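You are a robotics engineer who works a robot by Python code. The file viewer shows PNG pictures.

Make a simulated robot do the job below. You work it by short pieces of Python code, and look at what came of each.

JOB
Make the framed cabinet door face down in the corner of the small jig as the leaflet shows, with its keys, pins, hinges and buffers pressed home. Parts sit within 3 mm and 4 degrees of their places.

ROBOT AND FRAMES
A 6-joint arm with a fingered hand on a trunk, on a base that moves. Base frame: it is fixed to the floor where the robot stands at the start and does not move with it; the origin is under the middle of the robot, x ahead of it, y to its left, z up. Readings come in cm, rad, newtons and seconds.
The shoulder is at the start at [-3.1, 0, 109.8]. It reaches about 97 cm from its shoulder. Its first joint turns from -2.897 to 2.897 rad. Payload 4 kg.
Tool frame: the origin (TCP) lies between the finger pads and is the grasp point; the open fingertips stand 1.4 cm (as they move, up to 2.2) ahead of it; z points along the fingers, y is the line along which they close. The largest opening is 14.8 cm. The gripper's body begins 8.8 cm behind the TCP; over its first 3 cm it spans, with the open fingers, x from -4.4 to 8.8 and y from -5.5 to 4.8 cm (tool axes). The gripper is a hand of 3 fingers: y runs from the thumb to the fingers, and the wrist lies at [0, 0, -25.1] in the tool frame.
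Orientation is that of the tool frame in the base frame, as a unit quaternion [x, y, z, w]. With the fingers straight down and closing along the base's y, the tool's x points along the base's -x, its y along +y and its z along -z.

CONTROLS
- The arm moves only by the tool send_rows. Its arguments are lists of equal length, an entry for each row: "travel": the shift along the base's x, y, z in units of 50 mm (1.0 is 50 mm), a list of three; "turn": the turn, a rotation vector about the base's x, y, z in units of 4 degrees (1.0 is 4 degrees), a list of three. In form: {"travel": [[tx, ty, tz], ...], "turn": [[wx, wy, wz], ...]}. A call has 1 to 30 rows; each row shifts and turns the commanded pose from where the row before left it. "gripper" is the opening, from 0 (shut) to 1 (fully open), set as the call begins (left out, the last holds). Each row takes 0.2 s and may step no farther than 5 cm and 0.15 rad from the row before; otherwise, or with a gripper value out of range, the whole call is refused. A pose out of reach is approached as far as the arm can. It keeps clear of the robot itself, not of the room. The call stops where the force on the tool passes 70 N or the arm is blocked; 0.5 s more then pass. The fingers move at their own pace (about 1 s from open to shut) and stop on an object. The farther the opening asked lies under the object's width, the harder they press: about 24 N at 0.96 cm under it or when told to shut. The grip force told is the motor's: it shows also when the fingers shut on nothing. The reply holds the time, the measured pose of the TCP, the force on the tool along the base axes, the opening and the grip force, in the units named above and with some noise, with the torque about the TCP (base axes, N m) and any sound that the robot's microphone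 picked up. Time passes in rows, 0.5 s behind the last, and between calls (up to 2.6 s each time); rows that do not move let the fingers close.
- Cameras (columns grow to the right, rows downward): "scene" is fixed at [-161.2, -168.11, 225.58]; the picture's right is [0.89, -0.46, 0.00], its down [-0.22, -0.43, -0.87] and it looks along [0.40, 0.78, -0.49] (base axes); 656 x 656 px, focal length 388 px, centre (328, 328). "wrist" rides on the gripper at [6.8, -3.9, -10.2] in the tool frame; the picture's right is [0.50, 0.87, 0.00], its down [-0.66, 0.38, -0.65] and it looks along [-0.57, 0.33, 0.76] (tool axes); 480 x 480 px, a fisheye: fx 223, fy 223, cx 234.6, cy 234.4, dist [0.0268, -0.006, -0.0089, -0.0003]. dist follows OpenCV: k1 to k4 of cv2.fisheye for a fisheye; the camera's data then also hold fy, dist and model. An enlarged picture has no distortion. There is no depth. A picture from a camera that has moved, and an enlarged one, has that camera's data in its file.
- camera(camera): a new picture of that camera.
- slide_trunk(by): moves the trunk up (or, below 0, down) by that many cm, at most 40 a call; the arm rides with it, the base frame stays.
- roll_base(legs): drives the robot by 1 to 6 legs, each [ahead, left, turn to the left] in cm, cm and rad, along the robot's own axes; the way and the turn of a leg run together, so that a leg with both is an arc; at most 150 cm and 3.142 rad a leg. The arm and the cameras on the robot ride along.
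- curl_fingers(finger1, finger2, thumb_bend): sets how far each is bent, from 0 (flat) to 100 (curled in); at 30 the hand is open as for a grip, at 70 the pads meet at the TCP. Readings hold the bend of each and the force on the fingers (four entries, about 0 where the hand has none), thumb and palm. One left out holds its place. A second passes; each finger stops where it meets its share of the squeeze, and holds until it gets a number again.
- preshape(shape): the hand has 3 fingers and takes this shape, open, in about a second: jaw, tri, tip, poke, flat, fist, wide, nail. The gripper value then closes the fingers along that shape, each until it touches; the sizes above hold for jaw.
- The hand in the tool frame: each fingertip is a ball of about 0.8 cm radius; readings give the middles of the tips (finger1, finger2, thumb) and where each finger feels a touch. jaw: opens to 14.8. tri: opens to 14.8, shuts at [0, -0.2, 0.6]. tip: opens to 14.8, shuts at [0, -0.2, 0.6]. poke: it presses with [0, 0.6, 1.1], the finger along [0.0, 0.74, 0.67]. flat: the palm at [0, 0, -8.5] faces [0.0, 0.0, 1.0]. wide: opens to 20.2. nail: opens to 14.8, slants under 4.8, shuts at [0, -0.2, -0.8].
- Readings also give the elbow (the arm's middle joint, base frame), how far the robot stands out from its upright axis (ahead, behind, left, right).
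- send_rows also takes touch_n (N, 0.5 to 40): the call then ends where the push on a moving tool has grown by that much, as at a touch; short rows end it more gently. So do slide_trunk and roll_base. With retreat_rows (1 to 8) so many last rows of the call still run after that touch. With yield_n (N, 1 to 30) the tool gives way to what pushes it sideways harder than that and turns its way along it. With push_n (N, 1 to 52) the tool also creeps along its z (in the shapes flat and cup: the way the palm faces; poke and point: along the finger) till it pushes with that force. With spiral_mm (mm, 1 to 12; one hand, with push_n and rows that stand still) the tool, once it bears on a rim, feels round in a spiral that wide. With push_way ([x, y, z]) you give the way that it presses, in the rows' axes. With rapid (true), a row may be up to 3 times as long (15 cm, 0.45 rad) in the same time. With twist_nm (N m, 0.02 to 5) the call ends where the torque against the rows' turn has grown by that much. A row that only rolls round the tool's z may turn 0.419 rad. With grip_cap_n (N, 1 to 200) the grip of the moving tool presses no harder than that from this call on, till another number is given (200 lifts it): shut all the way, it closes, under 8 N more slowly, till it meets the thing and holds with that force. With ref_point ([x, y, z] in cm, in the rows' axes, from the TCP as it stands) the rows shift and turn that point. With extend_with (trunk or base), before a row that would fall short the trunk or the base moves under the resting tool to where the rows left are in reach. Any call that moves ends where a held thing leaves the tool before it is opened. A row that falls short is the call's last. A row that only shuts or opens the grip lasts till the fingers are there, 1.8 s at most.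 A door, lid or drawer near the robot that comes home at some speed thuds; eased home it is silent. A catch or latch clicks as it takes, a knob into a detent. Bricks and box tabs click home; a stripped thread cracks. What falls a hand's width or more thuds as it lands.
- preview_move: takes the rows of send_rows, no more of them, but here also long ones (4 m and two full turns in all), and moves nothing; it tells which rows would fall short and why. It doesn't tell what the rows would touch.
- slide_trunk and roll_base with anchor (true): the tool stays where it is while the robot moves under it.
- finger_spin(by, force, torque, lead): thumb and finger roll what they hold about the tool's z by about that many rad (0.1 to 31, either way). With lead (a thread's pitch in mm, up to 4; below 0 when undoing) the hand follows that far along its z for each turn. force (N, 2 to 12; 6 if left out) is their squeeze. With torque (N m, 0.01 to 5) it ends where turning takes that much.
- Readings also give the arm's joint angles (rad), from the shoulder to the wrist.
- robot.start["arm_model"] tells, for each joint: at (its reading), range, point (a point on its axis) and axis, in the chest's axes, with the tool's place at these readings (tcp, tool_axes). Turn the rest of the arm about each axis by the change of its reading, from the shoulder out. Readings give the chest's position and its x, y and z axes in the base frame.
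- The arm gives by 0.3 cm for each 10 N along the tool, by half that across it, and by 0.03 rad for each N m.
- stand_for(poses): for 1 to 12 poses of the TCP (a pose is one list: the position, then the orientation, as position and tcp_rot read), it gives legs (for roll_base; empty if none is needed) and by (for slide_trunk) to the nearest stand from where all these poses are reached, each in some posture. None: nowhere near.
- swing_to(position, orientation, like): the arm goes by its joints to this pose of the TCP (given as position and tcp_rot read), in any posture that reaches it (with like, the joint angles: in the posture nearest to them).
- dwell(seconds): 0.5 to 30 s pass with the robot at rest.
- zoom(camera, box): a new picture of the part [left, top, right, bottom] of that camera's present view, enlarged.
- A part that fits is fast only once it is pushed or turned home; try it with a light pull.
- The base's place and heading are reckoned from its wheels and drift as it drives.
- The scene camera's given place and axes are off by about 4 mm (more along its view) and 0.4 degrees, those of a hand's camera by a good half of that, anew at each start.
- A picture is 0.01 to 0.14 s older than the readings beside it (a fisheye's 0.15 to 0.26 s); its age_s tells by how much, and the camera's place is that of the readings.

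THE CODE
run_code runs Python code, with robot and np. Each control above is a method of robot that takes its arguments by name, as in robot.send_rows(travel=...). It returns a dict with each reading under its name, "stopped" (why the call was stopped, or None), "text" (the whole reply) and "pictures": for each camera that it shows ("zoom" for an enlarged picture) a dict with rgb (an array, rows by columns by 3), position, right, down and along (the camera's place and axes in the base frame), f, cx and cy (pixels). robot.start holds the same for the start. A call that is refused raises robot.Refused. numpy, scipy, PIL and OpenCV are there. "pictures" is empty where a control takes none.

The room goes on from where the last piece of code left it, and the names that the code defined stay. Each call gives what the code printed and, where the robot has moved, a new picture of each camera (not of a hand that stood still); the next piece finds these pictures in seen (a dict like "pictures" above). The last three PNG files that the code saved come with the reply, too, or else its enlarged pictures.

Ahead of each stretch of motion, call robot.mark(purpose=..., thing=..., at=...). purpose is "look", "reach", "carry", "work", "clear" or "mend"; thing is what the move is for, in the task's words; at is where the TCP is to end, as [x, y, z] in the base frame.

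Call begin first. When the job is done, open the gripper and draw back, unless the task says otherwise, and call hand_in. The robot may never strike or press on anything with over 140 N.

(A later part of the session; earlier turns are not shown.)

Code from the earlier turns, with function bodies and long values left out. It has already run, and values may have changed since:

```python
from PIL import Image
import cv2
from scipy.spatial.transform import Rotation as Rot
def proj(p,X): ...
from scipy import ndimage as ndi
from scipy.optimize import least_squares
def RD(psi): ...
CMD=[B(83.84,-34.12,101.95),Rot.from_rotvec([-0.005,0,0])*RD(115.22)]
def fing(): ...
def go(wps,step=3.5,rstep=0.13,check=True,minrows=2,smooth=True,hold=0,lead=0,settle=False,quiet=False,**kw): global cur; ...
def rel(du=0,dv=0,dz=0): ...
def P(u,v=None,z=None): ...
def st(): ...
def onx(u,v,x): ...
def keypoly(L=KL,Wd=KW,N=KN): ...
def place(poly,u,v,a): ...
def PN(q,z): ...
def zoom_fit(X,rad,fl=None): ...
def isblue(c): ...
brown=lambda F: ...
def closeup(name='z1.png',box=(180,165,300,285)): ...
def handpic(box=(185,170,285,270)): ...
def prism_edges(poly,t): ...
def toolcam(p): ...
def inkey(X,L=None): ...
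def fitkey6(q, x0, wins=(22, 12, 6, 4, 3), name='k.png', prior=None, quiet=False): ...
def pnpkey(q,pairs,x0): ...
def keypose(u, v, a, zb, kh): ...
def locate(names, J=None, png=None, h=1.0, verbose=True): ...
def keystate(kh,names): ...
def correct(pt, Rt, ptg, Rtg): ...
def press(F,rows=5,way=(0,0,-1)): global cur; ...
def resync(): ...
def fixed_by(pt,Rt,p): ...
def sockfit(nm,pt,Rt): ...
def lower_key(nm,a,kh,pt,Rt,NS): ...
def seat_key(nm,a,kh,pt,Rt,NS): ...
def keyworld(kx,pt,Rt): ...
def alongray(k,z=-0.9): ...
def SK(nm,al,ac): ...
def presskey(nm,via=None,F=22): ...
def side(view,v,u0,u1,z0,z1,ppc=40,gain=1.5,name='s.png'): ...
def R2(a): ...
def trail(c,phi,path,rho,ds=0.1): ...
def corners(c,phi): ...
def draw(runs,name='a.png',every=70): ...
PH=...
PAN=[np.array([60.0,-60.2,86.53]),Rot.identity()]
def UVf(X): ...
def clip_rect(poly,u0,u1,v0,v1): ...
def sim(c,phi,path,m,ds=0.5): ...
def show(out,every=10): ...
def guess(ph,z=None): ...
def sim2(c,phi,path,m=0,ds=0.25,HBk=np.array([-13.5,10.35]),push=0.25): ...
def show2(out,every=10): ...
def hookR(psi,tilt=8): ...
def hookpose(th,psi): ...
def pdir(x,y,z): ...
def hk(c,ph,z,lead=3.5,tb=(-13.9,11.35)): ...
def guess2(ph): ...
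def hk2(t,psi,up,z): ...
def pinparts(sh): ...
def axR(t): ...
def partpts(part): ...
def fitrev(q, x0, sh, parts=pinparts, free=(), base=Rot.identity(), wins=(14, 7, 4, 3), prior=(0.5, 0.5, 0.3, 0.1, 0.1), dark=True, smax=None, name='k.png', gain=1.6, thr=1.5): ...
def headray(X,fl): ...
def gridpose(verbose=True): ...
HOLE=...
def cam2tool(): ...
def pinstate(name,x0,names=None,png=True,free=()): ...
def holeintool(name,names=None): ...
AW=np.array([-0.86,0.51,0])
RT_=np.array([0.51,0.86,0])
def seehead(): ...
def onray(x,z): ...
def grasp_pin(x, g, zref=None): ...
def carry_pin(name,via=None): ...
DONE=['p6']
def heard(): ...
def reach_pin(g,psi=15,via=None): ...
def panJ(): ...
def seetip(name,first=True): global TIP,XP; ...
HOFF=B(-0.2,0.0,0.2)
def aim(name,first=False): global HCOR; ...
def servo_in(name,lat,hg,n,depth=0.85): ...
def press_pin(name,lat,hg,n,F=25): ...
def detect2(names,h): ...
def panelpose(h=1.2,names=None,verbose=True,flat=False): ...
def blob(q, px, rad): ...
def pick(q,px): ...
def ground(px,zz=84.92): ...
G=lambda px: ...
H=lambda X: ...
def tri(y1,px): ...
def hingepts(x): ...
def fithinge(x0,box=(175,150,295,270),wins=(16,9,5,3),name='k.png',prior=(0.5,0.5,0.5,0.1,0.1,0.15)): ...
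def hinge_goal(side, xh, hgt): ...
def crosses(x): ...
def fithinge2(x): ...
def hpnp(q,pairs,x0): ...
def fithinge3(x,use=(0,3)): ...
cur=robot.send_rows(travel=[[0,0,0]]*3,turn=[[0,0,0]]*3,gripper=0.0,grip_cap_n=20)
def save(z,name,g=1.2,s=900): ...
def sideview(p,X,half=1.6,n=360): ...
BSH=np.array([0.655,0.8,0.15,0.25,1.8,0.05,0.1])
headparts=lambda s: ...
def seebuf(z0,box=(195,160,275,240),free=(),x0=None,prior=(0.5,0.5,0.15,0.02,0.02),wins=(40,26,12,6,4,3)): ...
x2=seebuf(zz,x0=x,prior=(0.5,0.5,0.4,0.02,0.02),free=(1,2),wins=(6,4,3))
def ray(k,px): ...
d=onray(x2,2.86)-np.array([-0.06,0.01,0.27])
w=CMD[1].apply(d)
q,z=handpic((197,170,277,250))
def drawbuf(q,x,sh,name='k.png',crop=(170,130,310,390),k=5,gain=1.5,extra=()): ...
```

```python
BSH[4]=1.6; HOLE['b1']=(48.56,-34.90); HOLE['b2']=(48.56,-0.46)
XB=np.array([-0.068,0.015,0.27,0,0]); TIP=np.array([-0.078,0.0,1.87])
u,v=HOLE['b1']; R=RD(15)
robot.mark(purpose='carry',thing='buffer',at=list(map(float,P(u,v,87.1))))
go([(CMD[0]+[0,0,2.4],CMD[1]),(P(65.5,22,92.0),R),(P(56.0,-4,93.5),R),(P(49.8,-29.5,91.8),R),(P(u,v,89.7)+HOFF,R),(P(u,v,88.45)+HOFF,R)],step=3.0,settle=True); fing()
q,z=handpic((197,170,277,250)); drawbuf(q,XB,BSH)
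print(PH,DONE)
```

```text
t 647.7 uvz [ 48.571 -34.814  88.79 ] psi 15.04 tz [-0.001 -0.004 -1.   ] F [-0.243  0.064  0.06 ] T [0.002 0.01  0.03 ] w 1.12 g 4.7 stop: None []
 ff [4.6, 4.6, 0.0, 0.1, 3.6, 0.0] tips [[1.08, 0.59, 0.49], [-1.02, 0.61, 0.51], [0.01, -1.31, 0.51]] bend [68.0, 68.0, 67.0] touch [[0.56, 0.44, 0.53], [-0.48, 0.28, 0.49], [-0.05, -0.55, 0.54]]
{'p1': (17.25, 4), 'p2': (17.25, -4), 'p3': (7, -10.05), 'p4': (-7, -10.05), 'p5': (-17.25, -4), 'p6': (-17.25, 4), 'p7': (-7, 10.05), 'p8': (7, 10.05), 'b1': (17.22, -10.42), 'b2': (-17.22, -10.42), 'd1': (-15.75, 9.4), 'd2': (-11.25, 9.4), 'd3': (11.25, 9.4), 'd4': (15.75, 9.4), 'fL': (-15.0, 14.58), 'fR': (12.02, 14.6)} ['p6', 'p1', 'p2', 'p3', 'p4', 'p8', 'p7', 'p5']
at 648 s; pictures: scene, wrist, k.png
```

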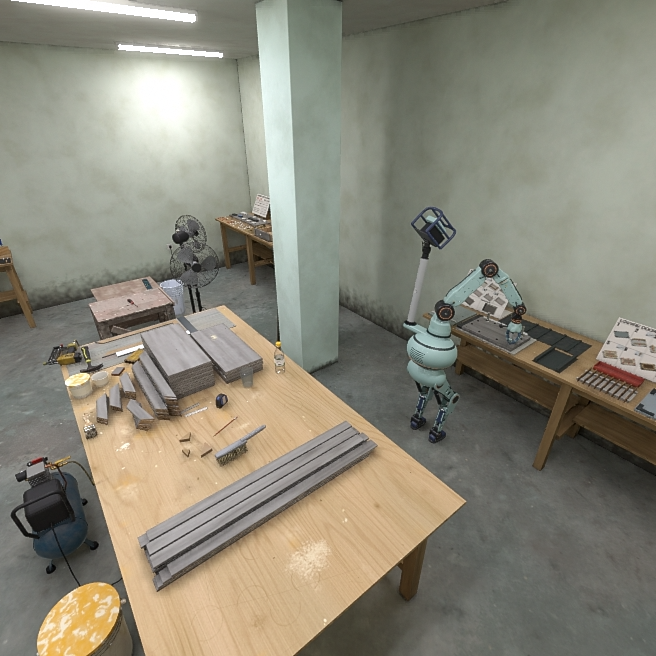

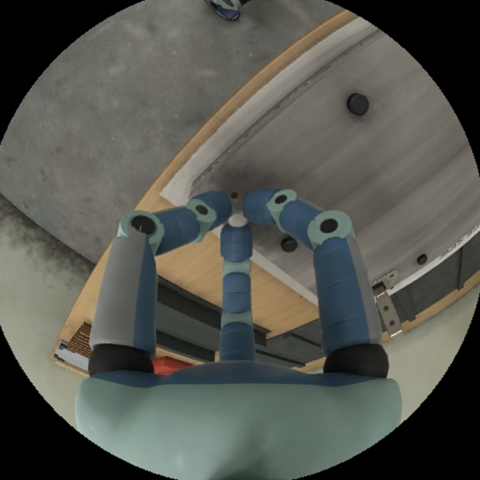

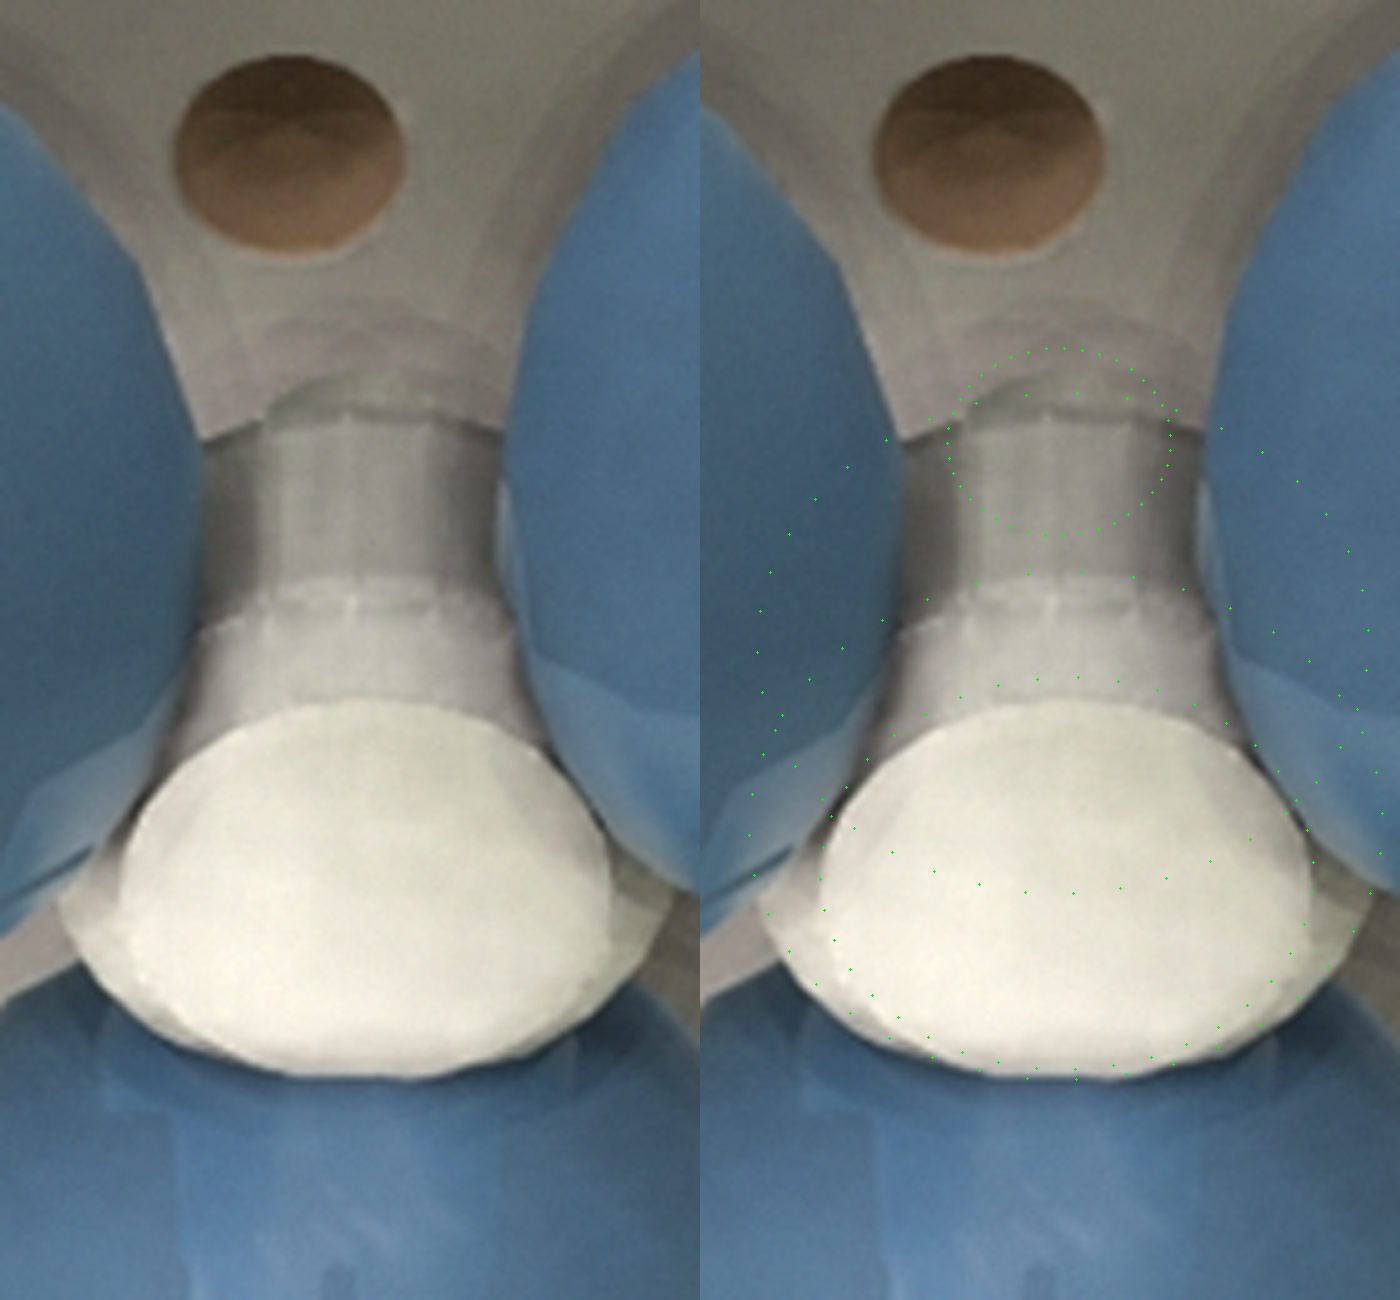

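```python
CROP=np.array([170,130])
def fitpick(q,picks,x0,sh,rt=0.22,zs=0.03):
    # picks: (ring, side, value) with side T/B/L/R, in px of the 5x crop; ring 0 top face, 1 chamfer foot, 2 head foot, 3 stem end
    a=np.linspace(0,2*np.pi,181); rings=[(sh[0]-sh[2],0),(sh[0],sh[2]),(sh[0],sh[1]),(rt,sh[4])]
    def res(x):
        R_=axR(x[3:5]); o=[]
        for k,side,val in picks:
            r,s=rings[k]; uv=(proj(q,x[:3]+R_.apply(np.c_[r*np.cos(a),r*np.sin(a),0*a+s]))-CROP+.5)*5-.5
            m={'T':uv[:,1].min(),'B':uv[:,1].max(),'L':uv[:,0].min(),'R':uv[:,0].max(),'C':0.5*(uv[:,0].min()+uv[:,0].max())}[side]; o.append((m-val)/5)
        return np.r_[o,(x[2]-x0[2])/zs,x[3:5]/0.05]
    s=least_squares(res,x0); print('fit',s.x.round(3),'res',(s.fun[:len(picks)]*5).round(0)); return s.x
XB=fitpick(q,[(0,'T',700),(0,'L',121),(0,'R',611),(0,'B',1087),(1,'T',590),(2,'T',414),(3,'T',372),(3,'C',352)],XB,BSH)
TIP=XB[:3]+axR(XB[3:]).apply([0,0,BSH[4]]); print('TIP',TIP)
PAN[0]=np.array([58.85,-17.66,85.5]); PAN[1]=Rot.from_rotvec([0,0,-np.pi/2])
NM=['p1','p2','p3','p4','p7','p8','b1','b2']
d=panelpose(0.8,NM); d=panelpose(0.8,NM)
tt,td=cam2tool(); n=td(pdir(0,0,-1)); h=tt(P(*(PAN[0]+PAN[1].apply(list(PH['b1'])+[0])))); print(h,n,(h-TIP)@n)
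drawbuf(q,XB,BSH,extra=[(h,0.27)])
```

```text
fit [-0.111  0.039  0.27   0.012  0.003] res [-2. -1.  1. -1.  3. -3.  1.  0.]
TIP [-0.106  0.02   1.87 ]
panel on ['b1', 'p3', 'p8'] centre [ 58.83 -17.65  85.37] [-0.09 -0.11  0.22] res [0.016 0.018 0.011]
panel on ['b1', 'p2', 'p3', 'p8'] centre [ 58.82 -17.65  85.37] [-0.11 -0.09  0.21] res [0.016 0.008 0.016 0.007]
[-0.197 -0.106  3.186] [-0.     0.008  1.   ] 1.3152441670648856
at 648 s; pictures: o.png, k.png
```

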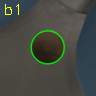

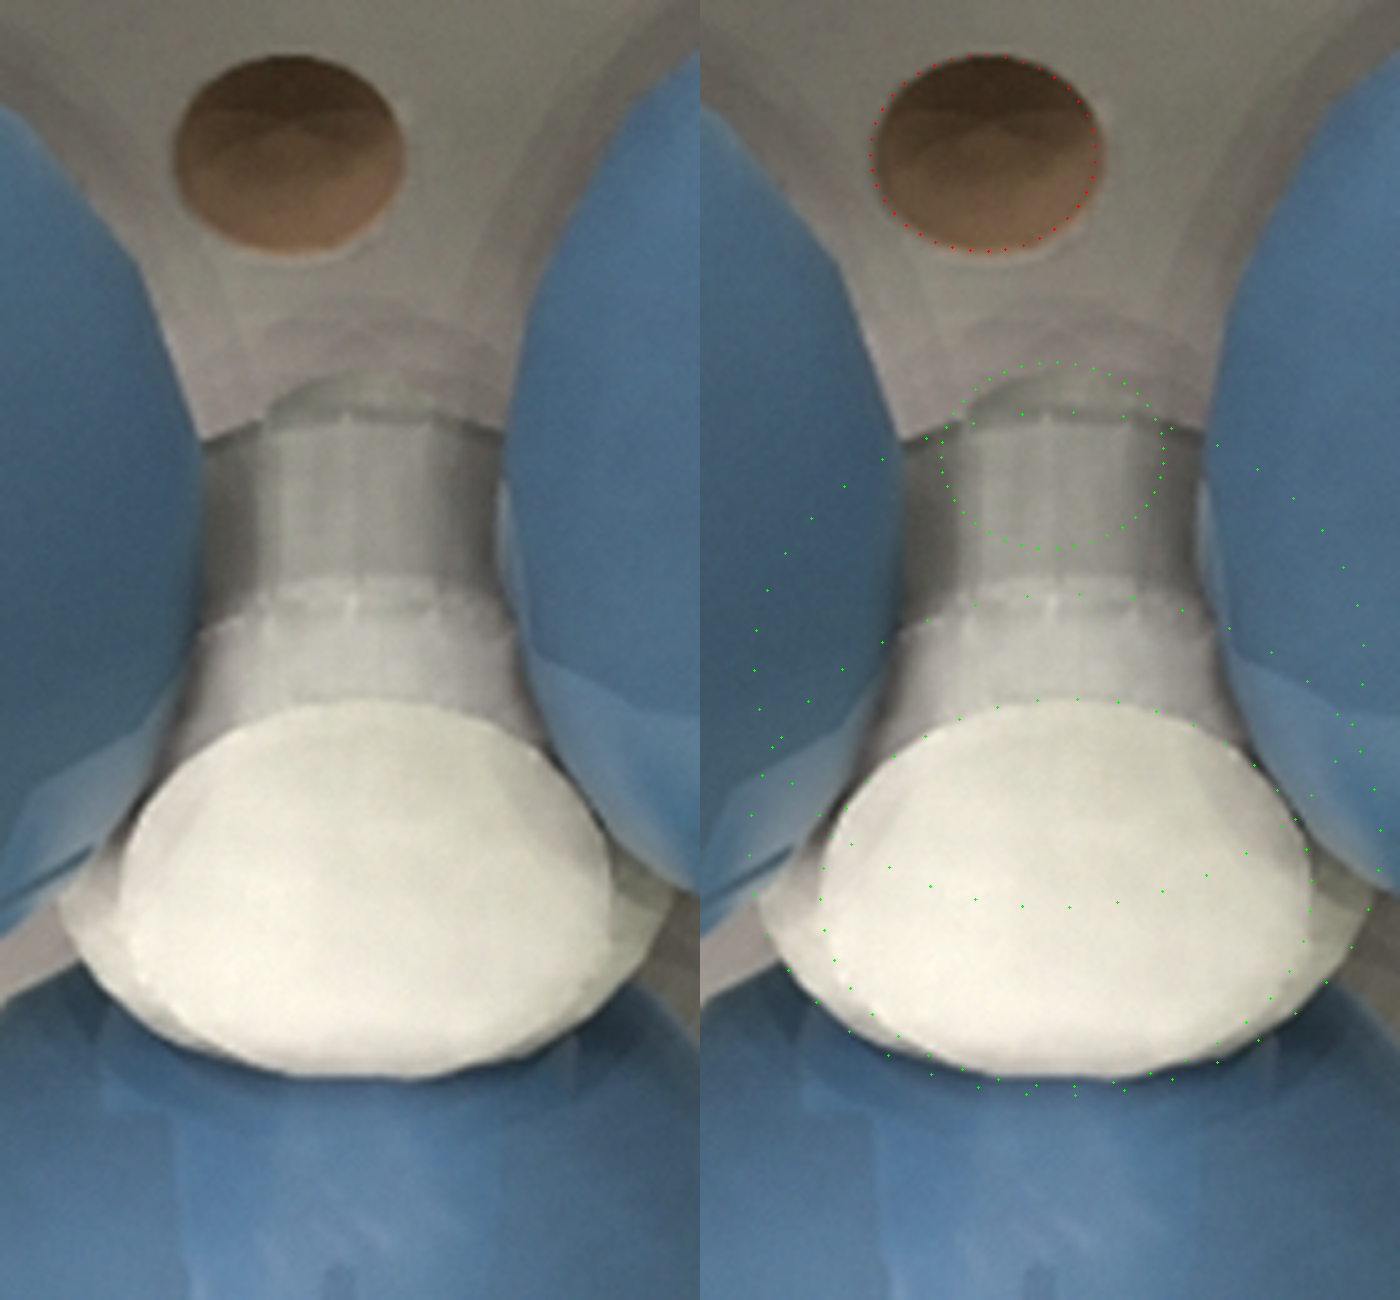

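```python
def holearc(q,h,n,r=0.275):
    # refine the hole's place in its plane from the free arc of its rim
    img=cv2.GaussianBlur(q['rgb'].astype(np.float32),(0,0),0.8); G=np.log(img[...,2]+8)*80
    e1=RT_-n*(RT_@n); e1/=np.linalg.norm(e1); e2=np.cross(n,e1); e2*=np.sign(e2@AW); a=np.radians(np.arange(0,360,6)); y=np.zeros(2)
    aa=np.linspace(0,2*np.pi,60); R_=axR(XB[3:]); ring=lambda r_,s:proj(q,XB[:3]+R_.apply(np.c_[r_*np.cos(aa),r_*np.sin(aa),0*aa+s]))
    hull=[cv2.convexHull(np.vstack([ring(0.655,0.15),ring(0.655,0.8)]).astype(np.float32)),cv2.convexHull(np.vstack([ring(0.25,0.8),ring(0.25,1.57)]).astype(np.float32))]
    for win in (14,6,3):
        pr=lambda y:proj(q,h+(y[0]+r*np.cos(a))[:,None]*e1+(y[1]+r*np.sin(a))[:,None]*e2)
        uv=pr(y); N=uv-uv.mean(0); N/=np.linalg.norm(N,axis=1,keepdims=True); o=np.arange(-win,win+.1,0.25); U=(uv[:,None]+o[None,:,None]*N[:,None]).astype(np.float32)
        prof=cv2.remap(G,U[...,0],U[...,1],cv2.INTER_LINEAR); g=ndi.gaussian_filter1d(prof,3,axis=1,order=1)*4; k=g.argmax(1); tg=uv+o[k][:,None]*N
        ok=(g.max(1)>3)&np.array([all(cv2.pointPolygonTest(H_,(float(t[0]),float(t[1])),True)<-3 for H_ in hull) for t in tg])&~isblue(cv2.remap(img,(tg+2*N)[:,:1].astype(np.float32),(tg+2*N)[:,1:].astype(np.float32),cv2.INTER_LINEAR))[:,0]
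        if ok.sum()<6: return h,0
        y=least_squares(lambda y:((pr(y)-tg)*N).sum(1)[ok],y,loss='cauchy',f_scale=1.0).x
    return h+y[0]*e1+y[1]*e2,int(ok.sum())
def aimbuf(name):
    d=panelpose(0.8,[k for k in NM if k not in DONE or k[0]=='p'] if False else [k for k in NM if k[0]=='p'],verbose=True)
    tt,td=cam2tool(); n=td(pdir(0,0,-1)); h=tt(P(*(PAN[0]+PAN[1].apply(list(PH[name])+[0]))))
    q,z=handpic((197,170,277,250)); h2,k=holearc(q,h,n); e=h2-TIP; hg=e@n; lat=e-hg*n
    print('hole',h.round(3),'arc minus fit',(h2-h).round(3),k,'(away %.3f right %.3f) height %.2f'%(lat@AW,lat@RT_,hg)); drawbuf(q,XB,BSH,extra=[(h2,0.275)]); return lat,hg,n
lat,hg,n=aimbuf('b1')
go([(CMD[0]+CMD[1].apply(lat+n*(hg-0.3)),CMD[1])],step=0.35,settle=True)
lat,hg,n=aimbuf('b1')
```

```text
panel on ['p2', 'p3', 'p8'] centre [ 58.79 -17.66  85.4 ] [-0.06 -0.05  0.22] res [0.008 0.007 0.006]
hole [-0.198 -0.132  3.166] arc minus fit [ 0.014  0.033 -0.   ] 60 (away 0.002 right -0.151) height 1.29
t 649.5 uvz [ 48.397 -34.996  87.79 ] psi 15.04 tz [-0.001 -0.004 -1.   ] F [0.209 0.146 0.22 ] T [-0.005  0.031  0.03 ] w 1.12 g 4.5 stop: None []
panel on ['p2', 'p3', 'p8'] centre [ 58.82 -17.61  85.62] [-0.04 -0.09  0.21] res [0.007 0.006 0.005]
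hole [-0.097  0.124  2.08 ] arc minus fit [-0.004  0.037 -0.   ] 16 (away 0.066 right 0.122) height 0.21
at 649 s; pictures: scene, wrist, k.png
```

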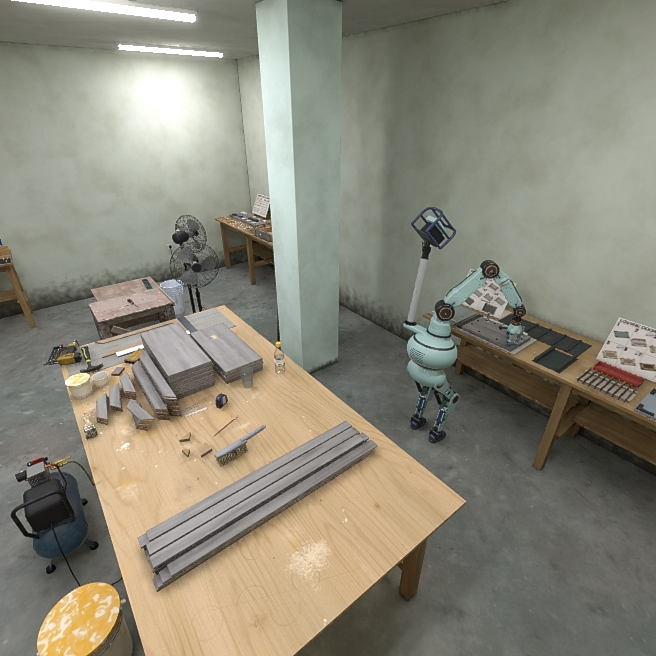

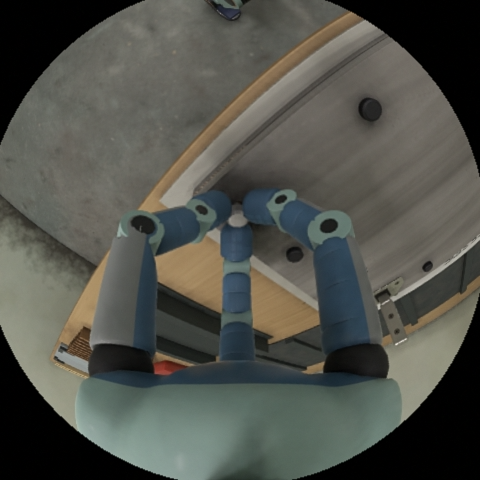

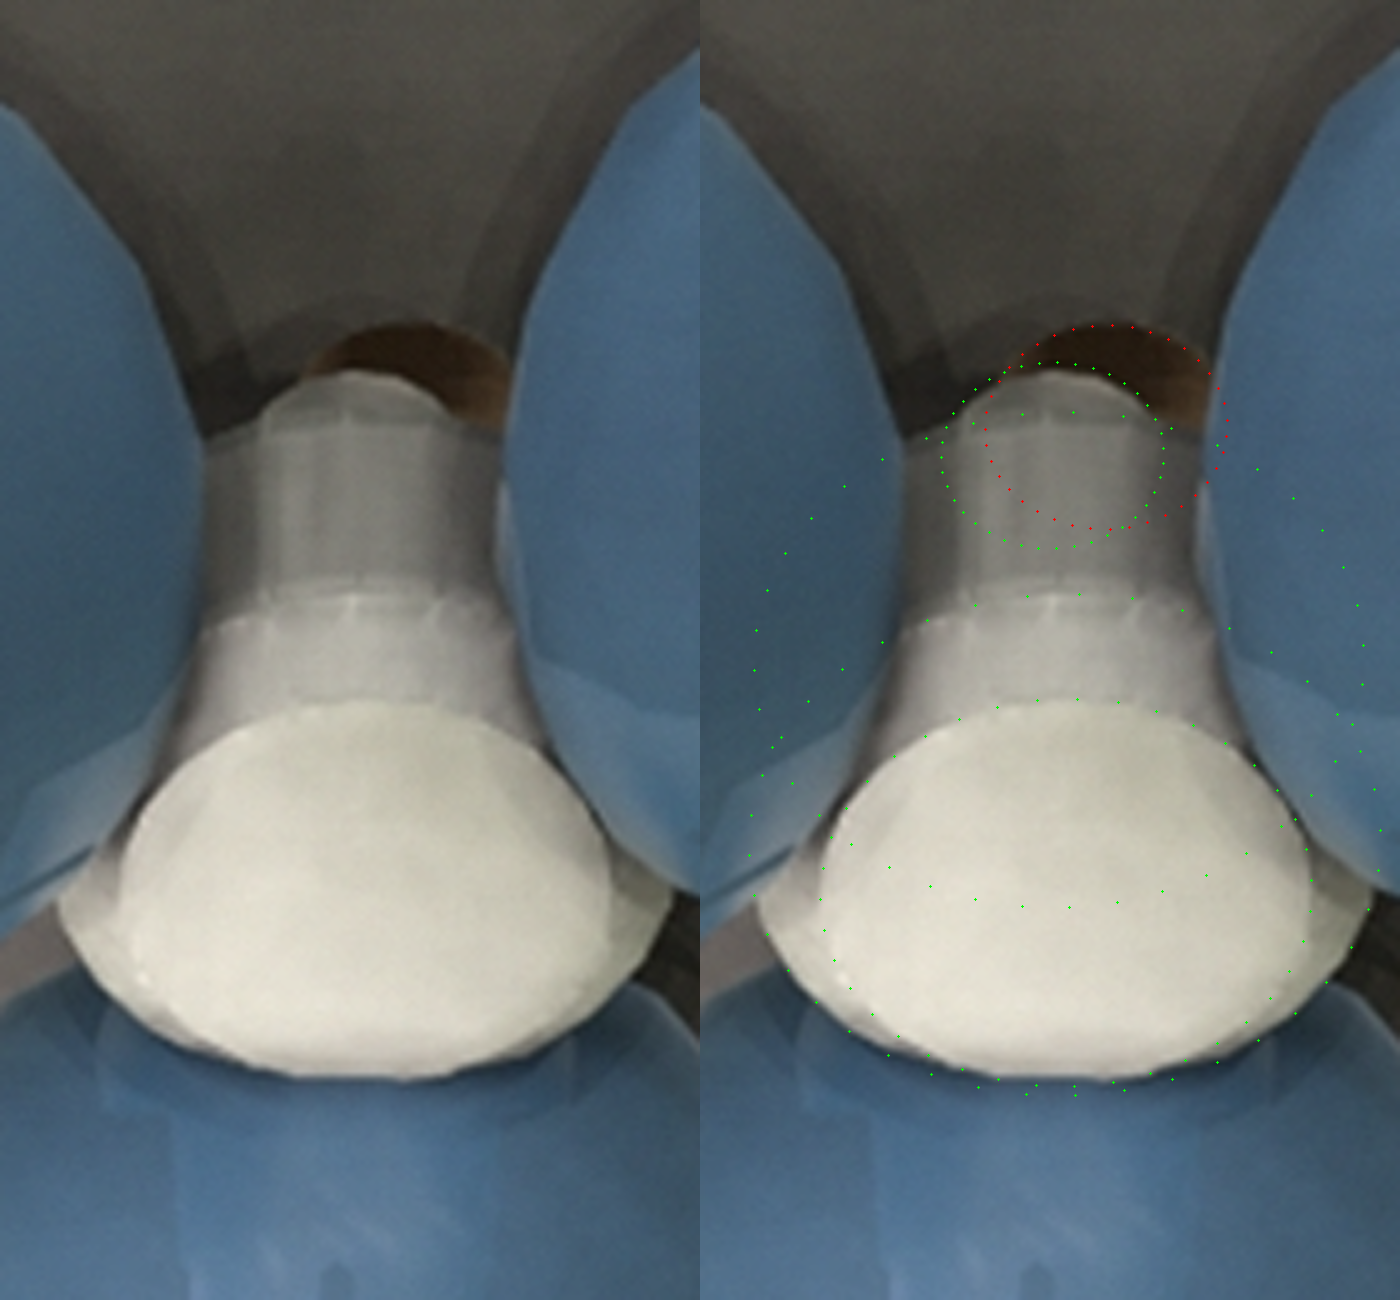

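```python
go([(CMD[0]+CMD[1].apply(lat*0.8+n*(hg-0.2)),CMD[1])],step=0.35,settle=True)
lat,hg,n=aimbuf('b1')
```

```text
t 650.8 uvz [ 48.538 -34.889  87.66 ] psi 15.04 tz [-0.001 -0.004 -1.   ] F [0.001 0.233 0.07 ] T [ 0.01  -0.002  0.   ] w 1.12 g 5.5 stop: None []
panel on ['p2', 'p3', 'p8'] centre [ 58.78 -17.69  85.47] [-0.03 -0.16  0.09] res [0.009 0.008 0.007]
hole [-0.087  0.061  2.087] arc minus fit [-0.002  0.021 -0.   ] 22 (away 0.016 right 0.060) height 0.22
at 651 s; pictures: scene, wrist, k.png
```

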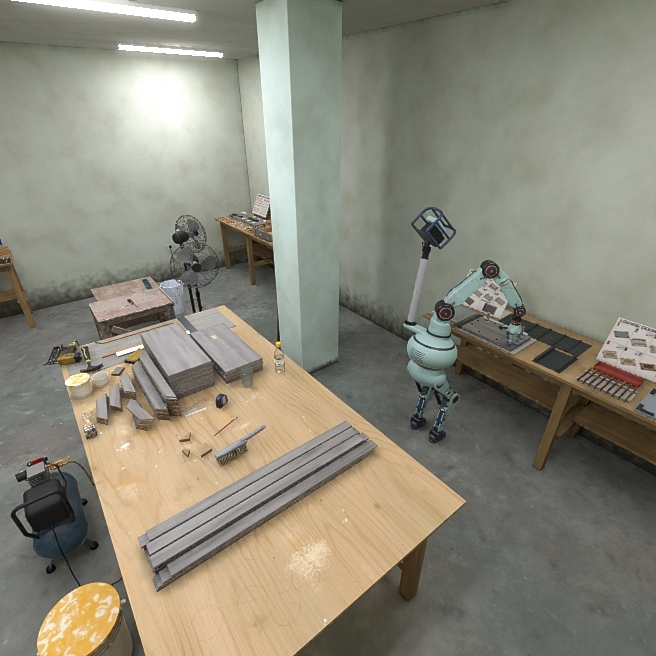

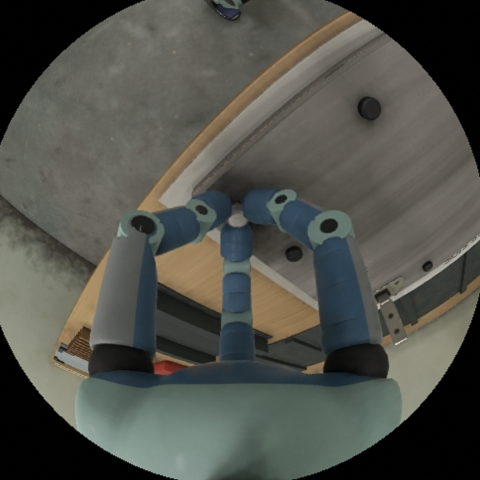

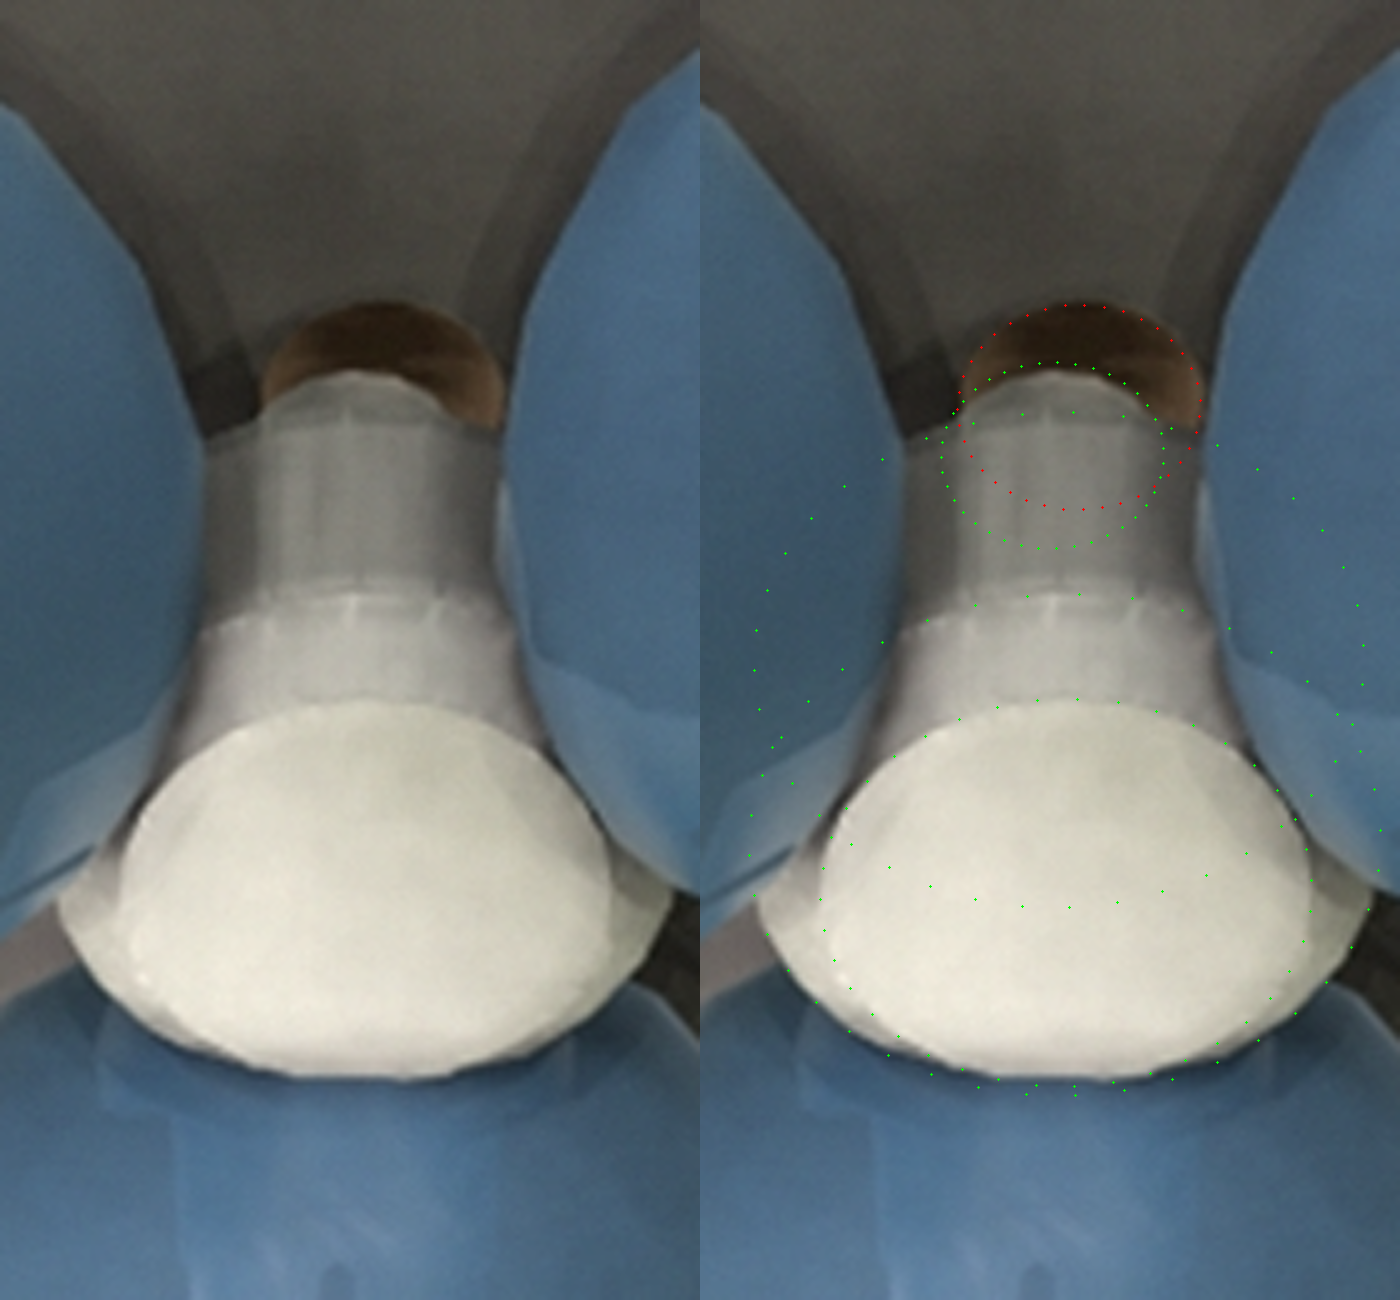

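```python
p1=CMD[0]+CMD[1].apply(lat*0.8+n*0.03)
go([(p1,CMD[1]),(p1+CMD[1].apply(n*(hg+0.5)),CMD[1])],step=0.2,touch_n=2.5,settle=True,smooth=False); fing(); print(heard())
lat,hg,n=aimbuf('b1')
```

```text
t 652.9 uvz [ 48.482 -35.032  87.16 ] psi 15.04 tz [-0.001 -0.004 -1.   ] F [0.69 0.11 0.77] T [ 0.    0.   -0.01] w 1.18 g 6.5 stop: stopped in row 5: the force on the tool changed by as much as was asked; the commanded pose now lies on the row's line, as far along as the tool got []
 ff [5.3, 5.3, 0.1, 0.0, 4.1, 0.1] tips [[1.08, 0.59, 0.49], [-0.96, 0.52, 0.48], [-0.02, -1.16, 0.5]] bend [68.0, 68.0, 67.0] touch [[0.62, 0.42, 0.55], [-0.56, 0.45, 0.46], [0.03, -0.59, 0.54]]
[]
panel on ['p2', 'p3', 'p8'] centre [ 58.61 -17.68  85.52] [-0.06 -0.15  0.24] res [0.01  0.009 0.008]
hole [-0.087 -0.009  1.643] arc minus fit [0. 0. 0.] 0 (away -0.031 right -0.013) height -0.23
at 653 s; pictures: scene, wrist, k.png
```

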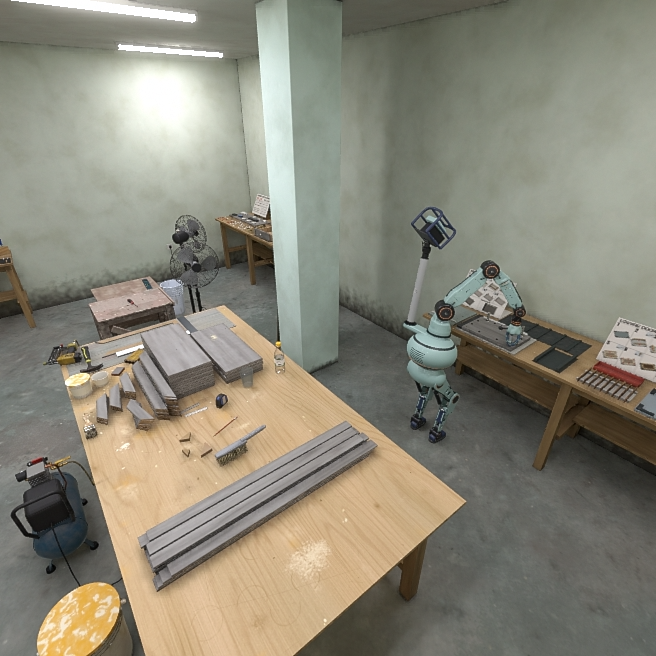

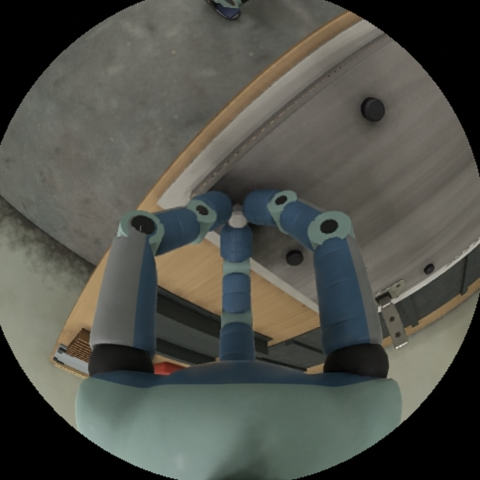

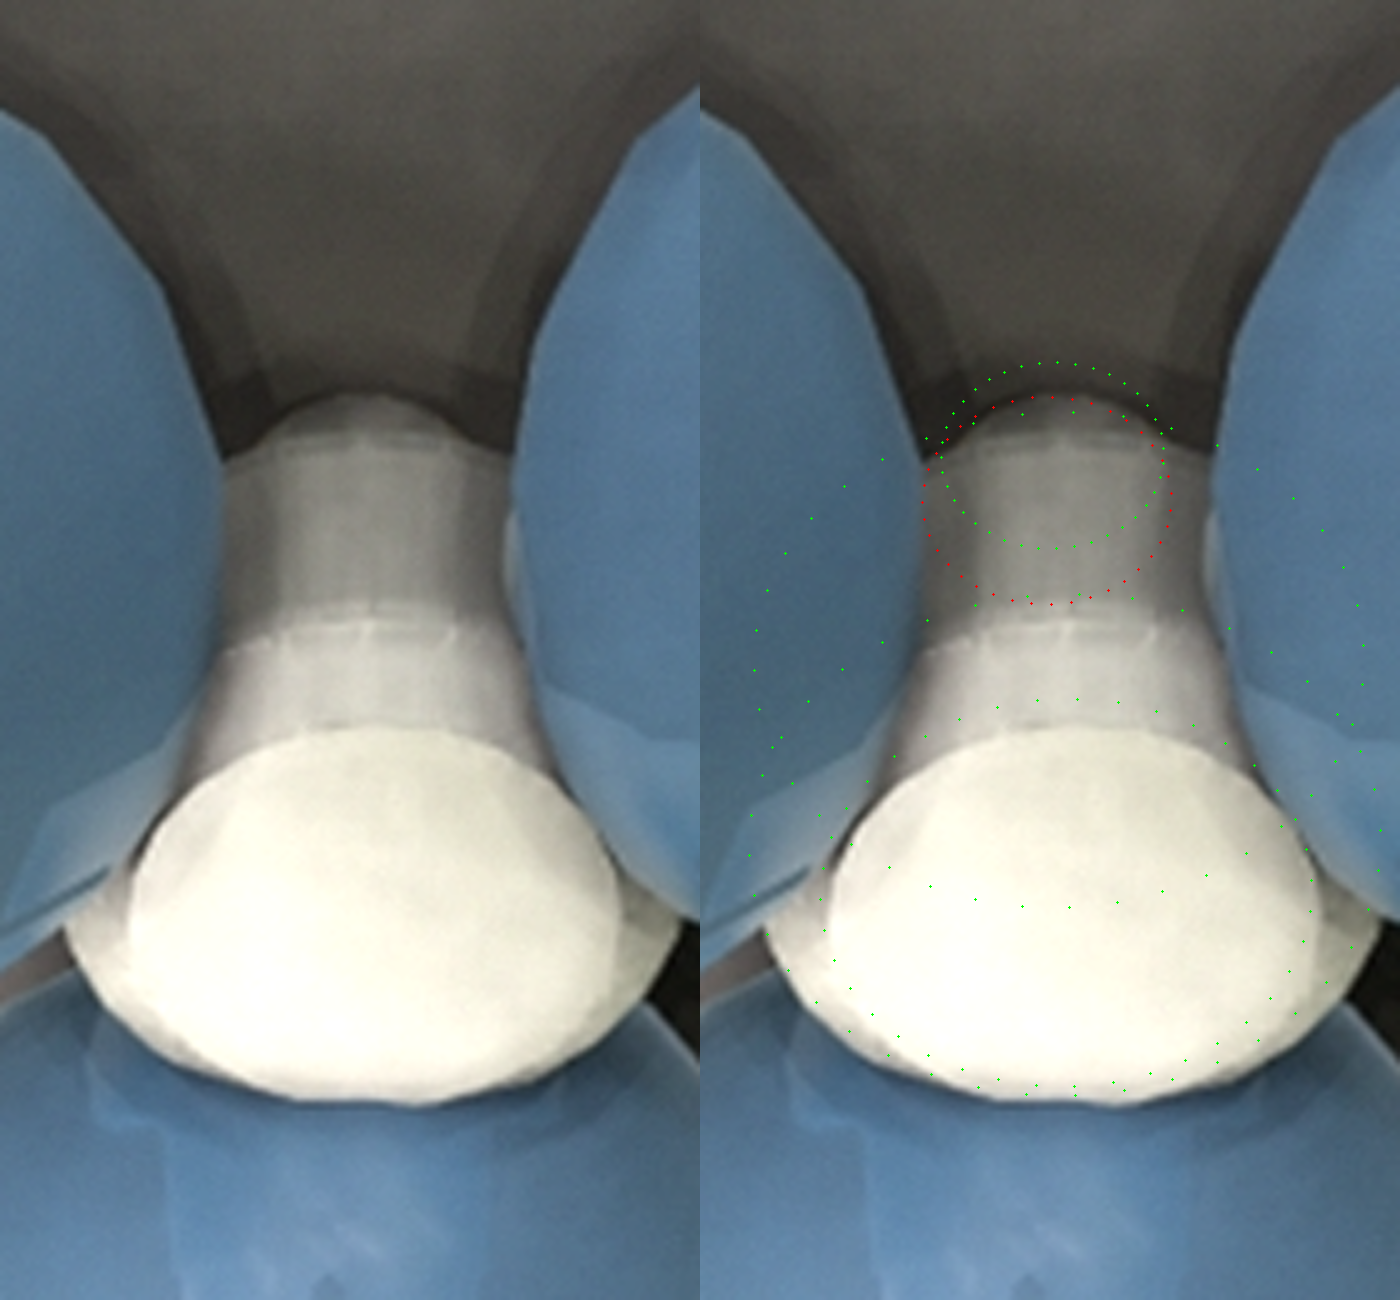

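```python
robot.mark(purpose='work',thing='buffer',at=list(map(float,P(48.56,-34.90,87.0))))
go([(CMD[0]+CMD[1].apply(n*0.4),CMD[1])],step=0.12,touch_n=5,settle=True); fing(); print(heard())
lat,hg,n=aimbuf('b1')
```

```text
t 654.9 uvz [ 48.506 -34.955  86.95 ] psi 15.04 tz [-0.003 -0.006 -1.   ] F [-0.173 -0.914  2.65 ] T [-0.058 -0.04   0.02 ] w 1.16 g 6.8 stop: None []
 ff [5.9, 9.1, 0.0, 0.0, 5.0, 0.0] tips [[1.08, 0.59, 0.49], [-0.95, 0.59, 0.58], [-0.02, -1.16, 0.5]] bend [68.0, 68.0, 67.0] touch [[0.58, 0.37, 0.47], [-0.56, 0.45, 0.71], [-0.06, -0.57, 0.51]]
[]
panel on ['p2', 'p3', 'p8'] centre [ 58.73 -17.8   85.57] [-0.03 -0.16  0.2 ] res [0.008 0.007 0.007]
hole [-0.046 -0.072  1.357] arc minus fit [0. 0. 0.] 0 (away -0.098 right -0.045) height -0.51
at 655 s; pictures: scene, wrist, k.png
```

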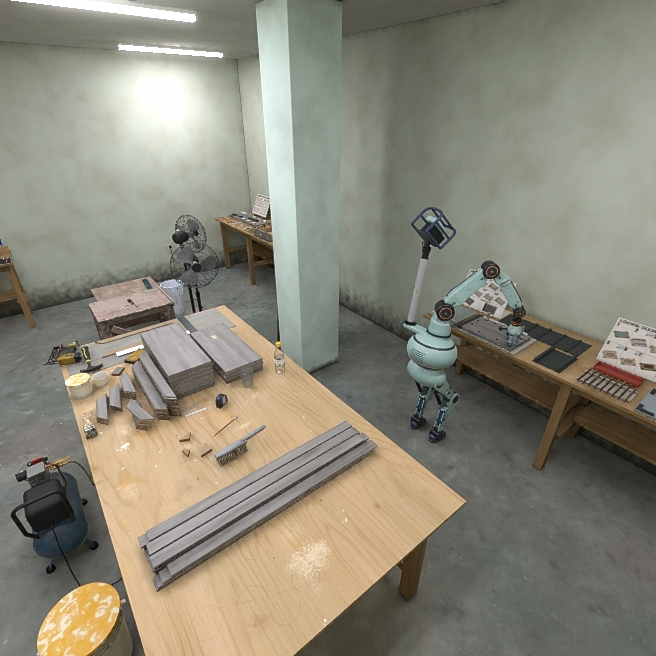

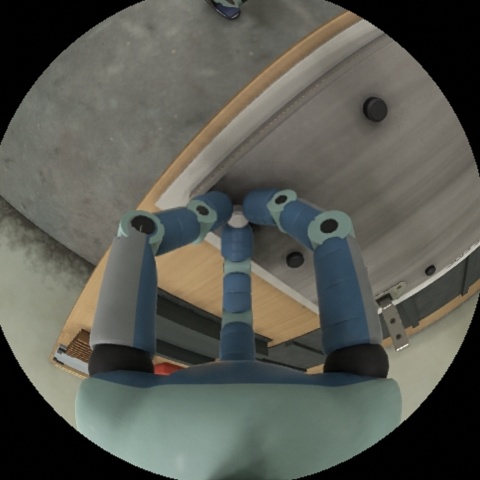

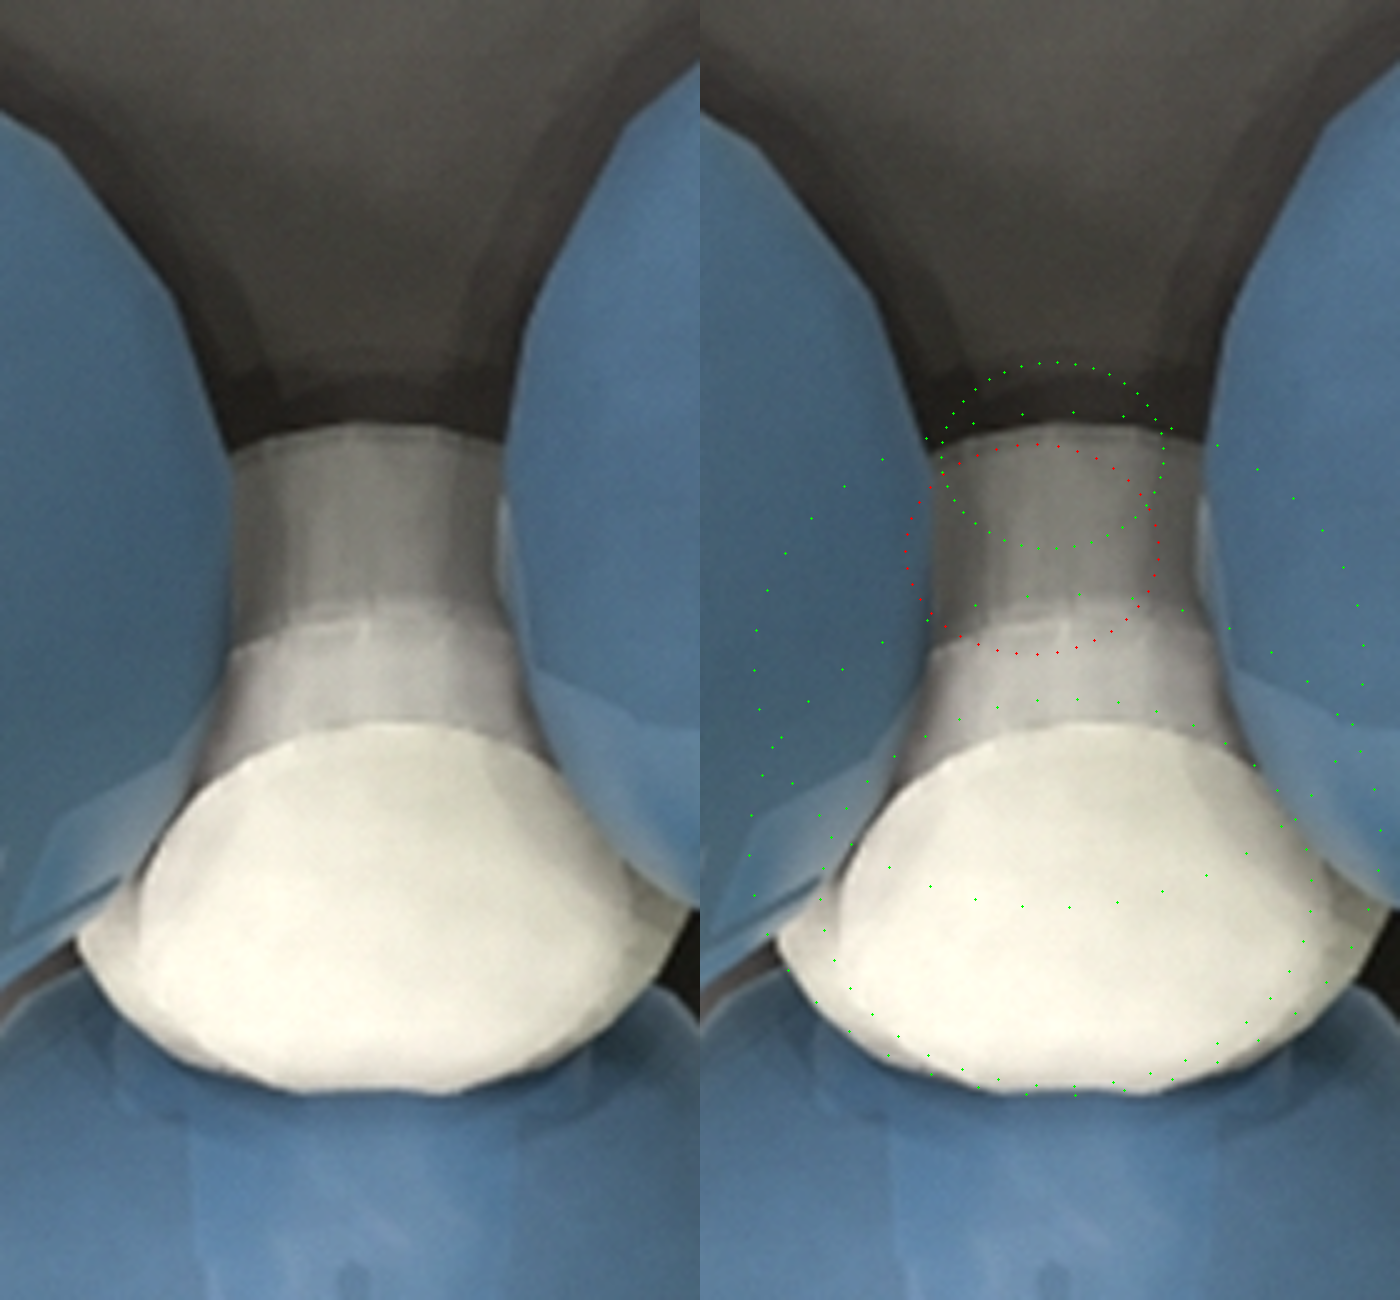

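```python
R=RD(15); hw=CMD[0]+CMD[1].apply(TIP+lat+hg*n); t=hw-R.apply([-0.1,0.05,0]); t[2]=CMD[0][2]+1.65
go([rel(0,0,0.12),(t,R)],step=0.6,gripper=0.15,lead=1,settle=True); fing(); print(heard())
x=seebuf(1.95,prior=(0.5,0.5,0.3,0.1,0.1))
d=panelpose(0.8,[k for k in NM if k[0]=='p']); tt,td=cam2tool(); n=td(pdir(0,0,-1)); h=tt(P(*(PAN[0]+PAN[1].apply(list(PH['b1'])+[0])))); print('hole',h,'head top over panel',(h-x[:3])@n)
```

```text
t 657.5 uvz [ 48.348 -34.754  88.36 ] psi 15.04 tz [-0.004 -0.004 -1.   ] F [-0.093  0.047  0.07 ] T [0.037 0.034 0.   ] w 2.17 g 0.1 stop: None []
 ff [0.0, 0.0, 0.0, 0.1, 0.0, 0.0] tips [[1.76, 1.03, 0.62], [-1.6, 0.91, 0.62], [-0.04, -1.89, 0.52]] bend [64.0, 64.0, 64.0] touch None
[]
head [-0.265  0.184  2.125  0.007  0.005] [0.655 0.8   0.15  0.25  1.6   0.05  0.1  ] 62 59
too few ['p2', 'p8']
hole [-0.311  0.037  2.682] head top over panel 0.5550991696425305
at 658 s; pictures: scene, wrist, k.png
```

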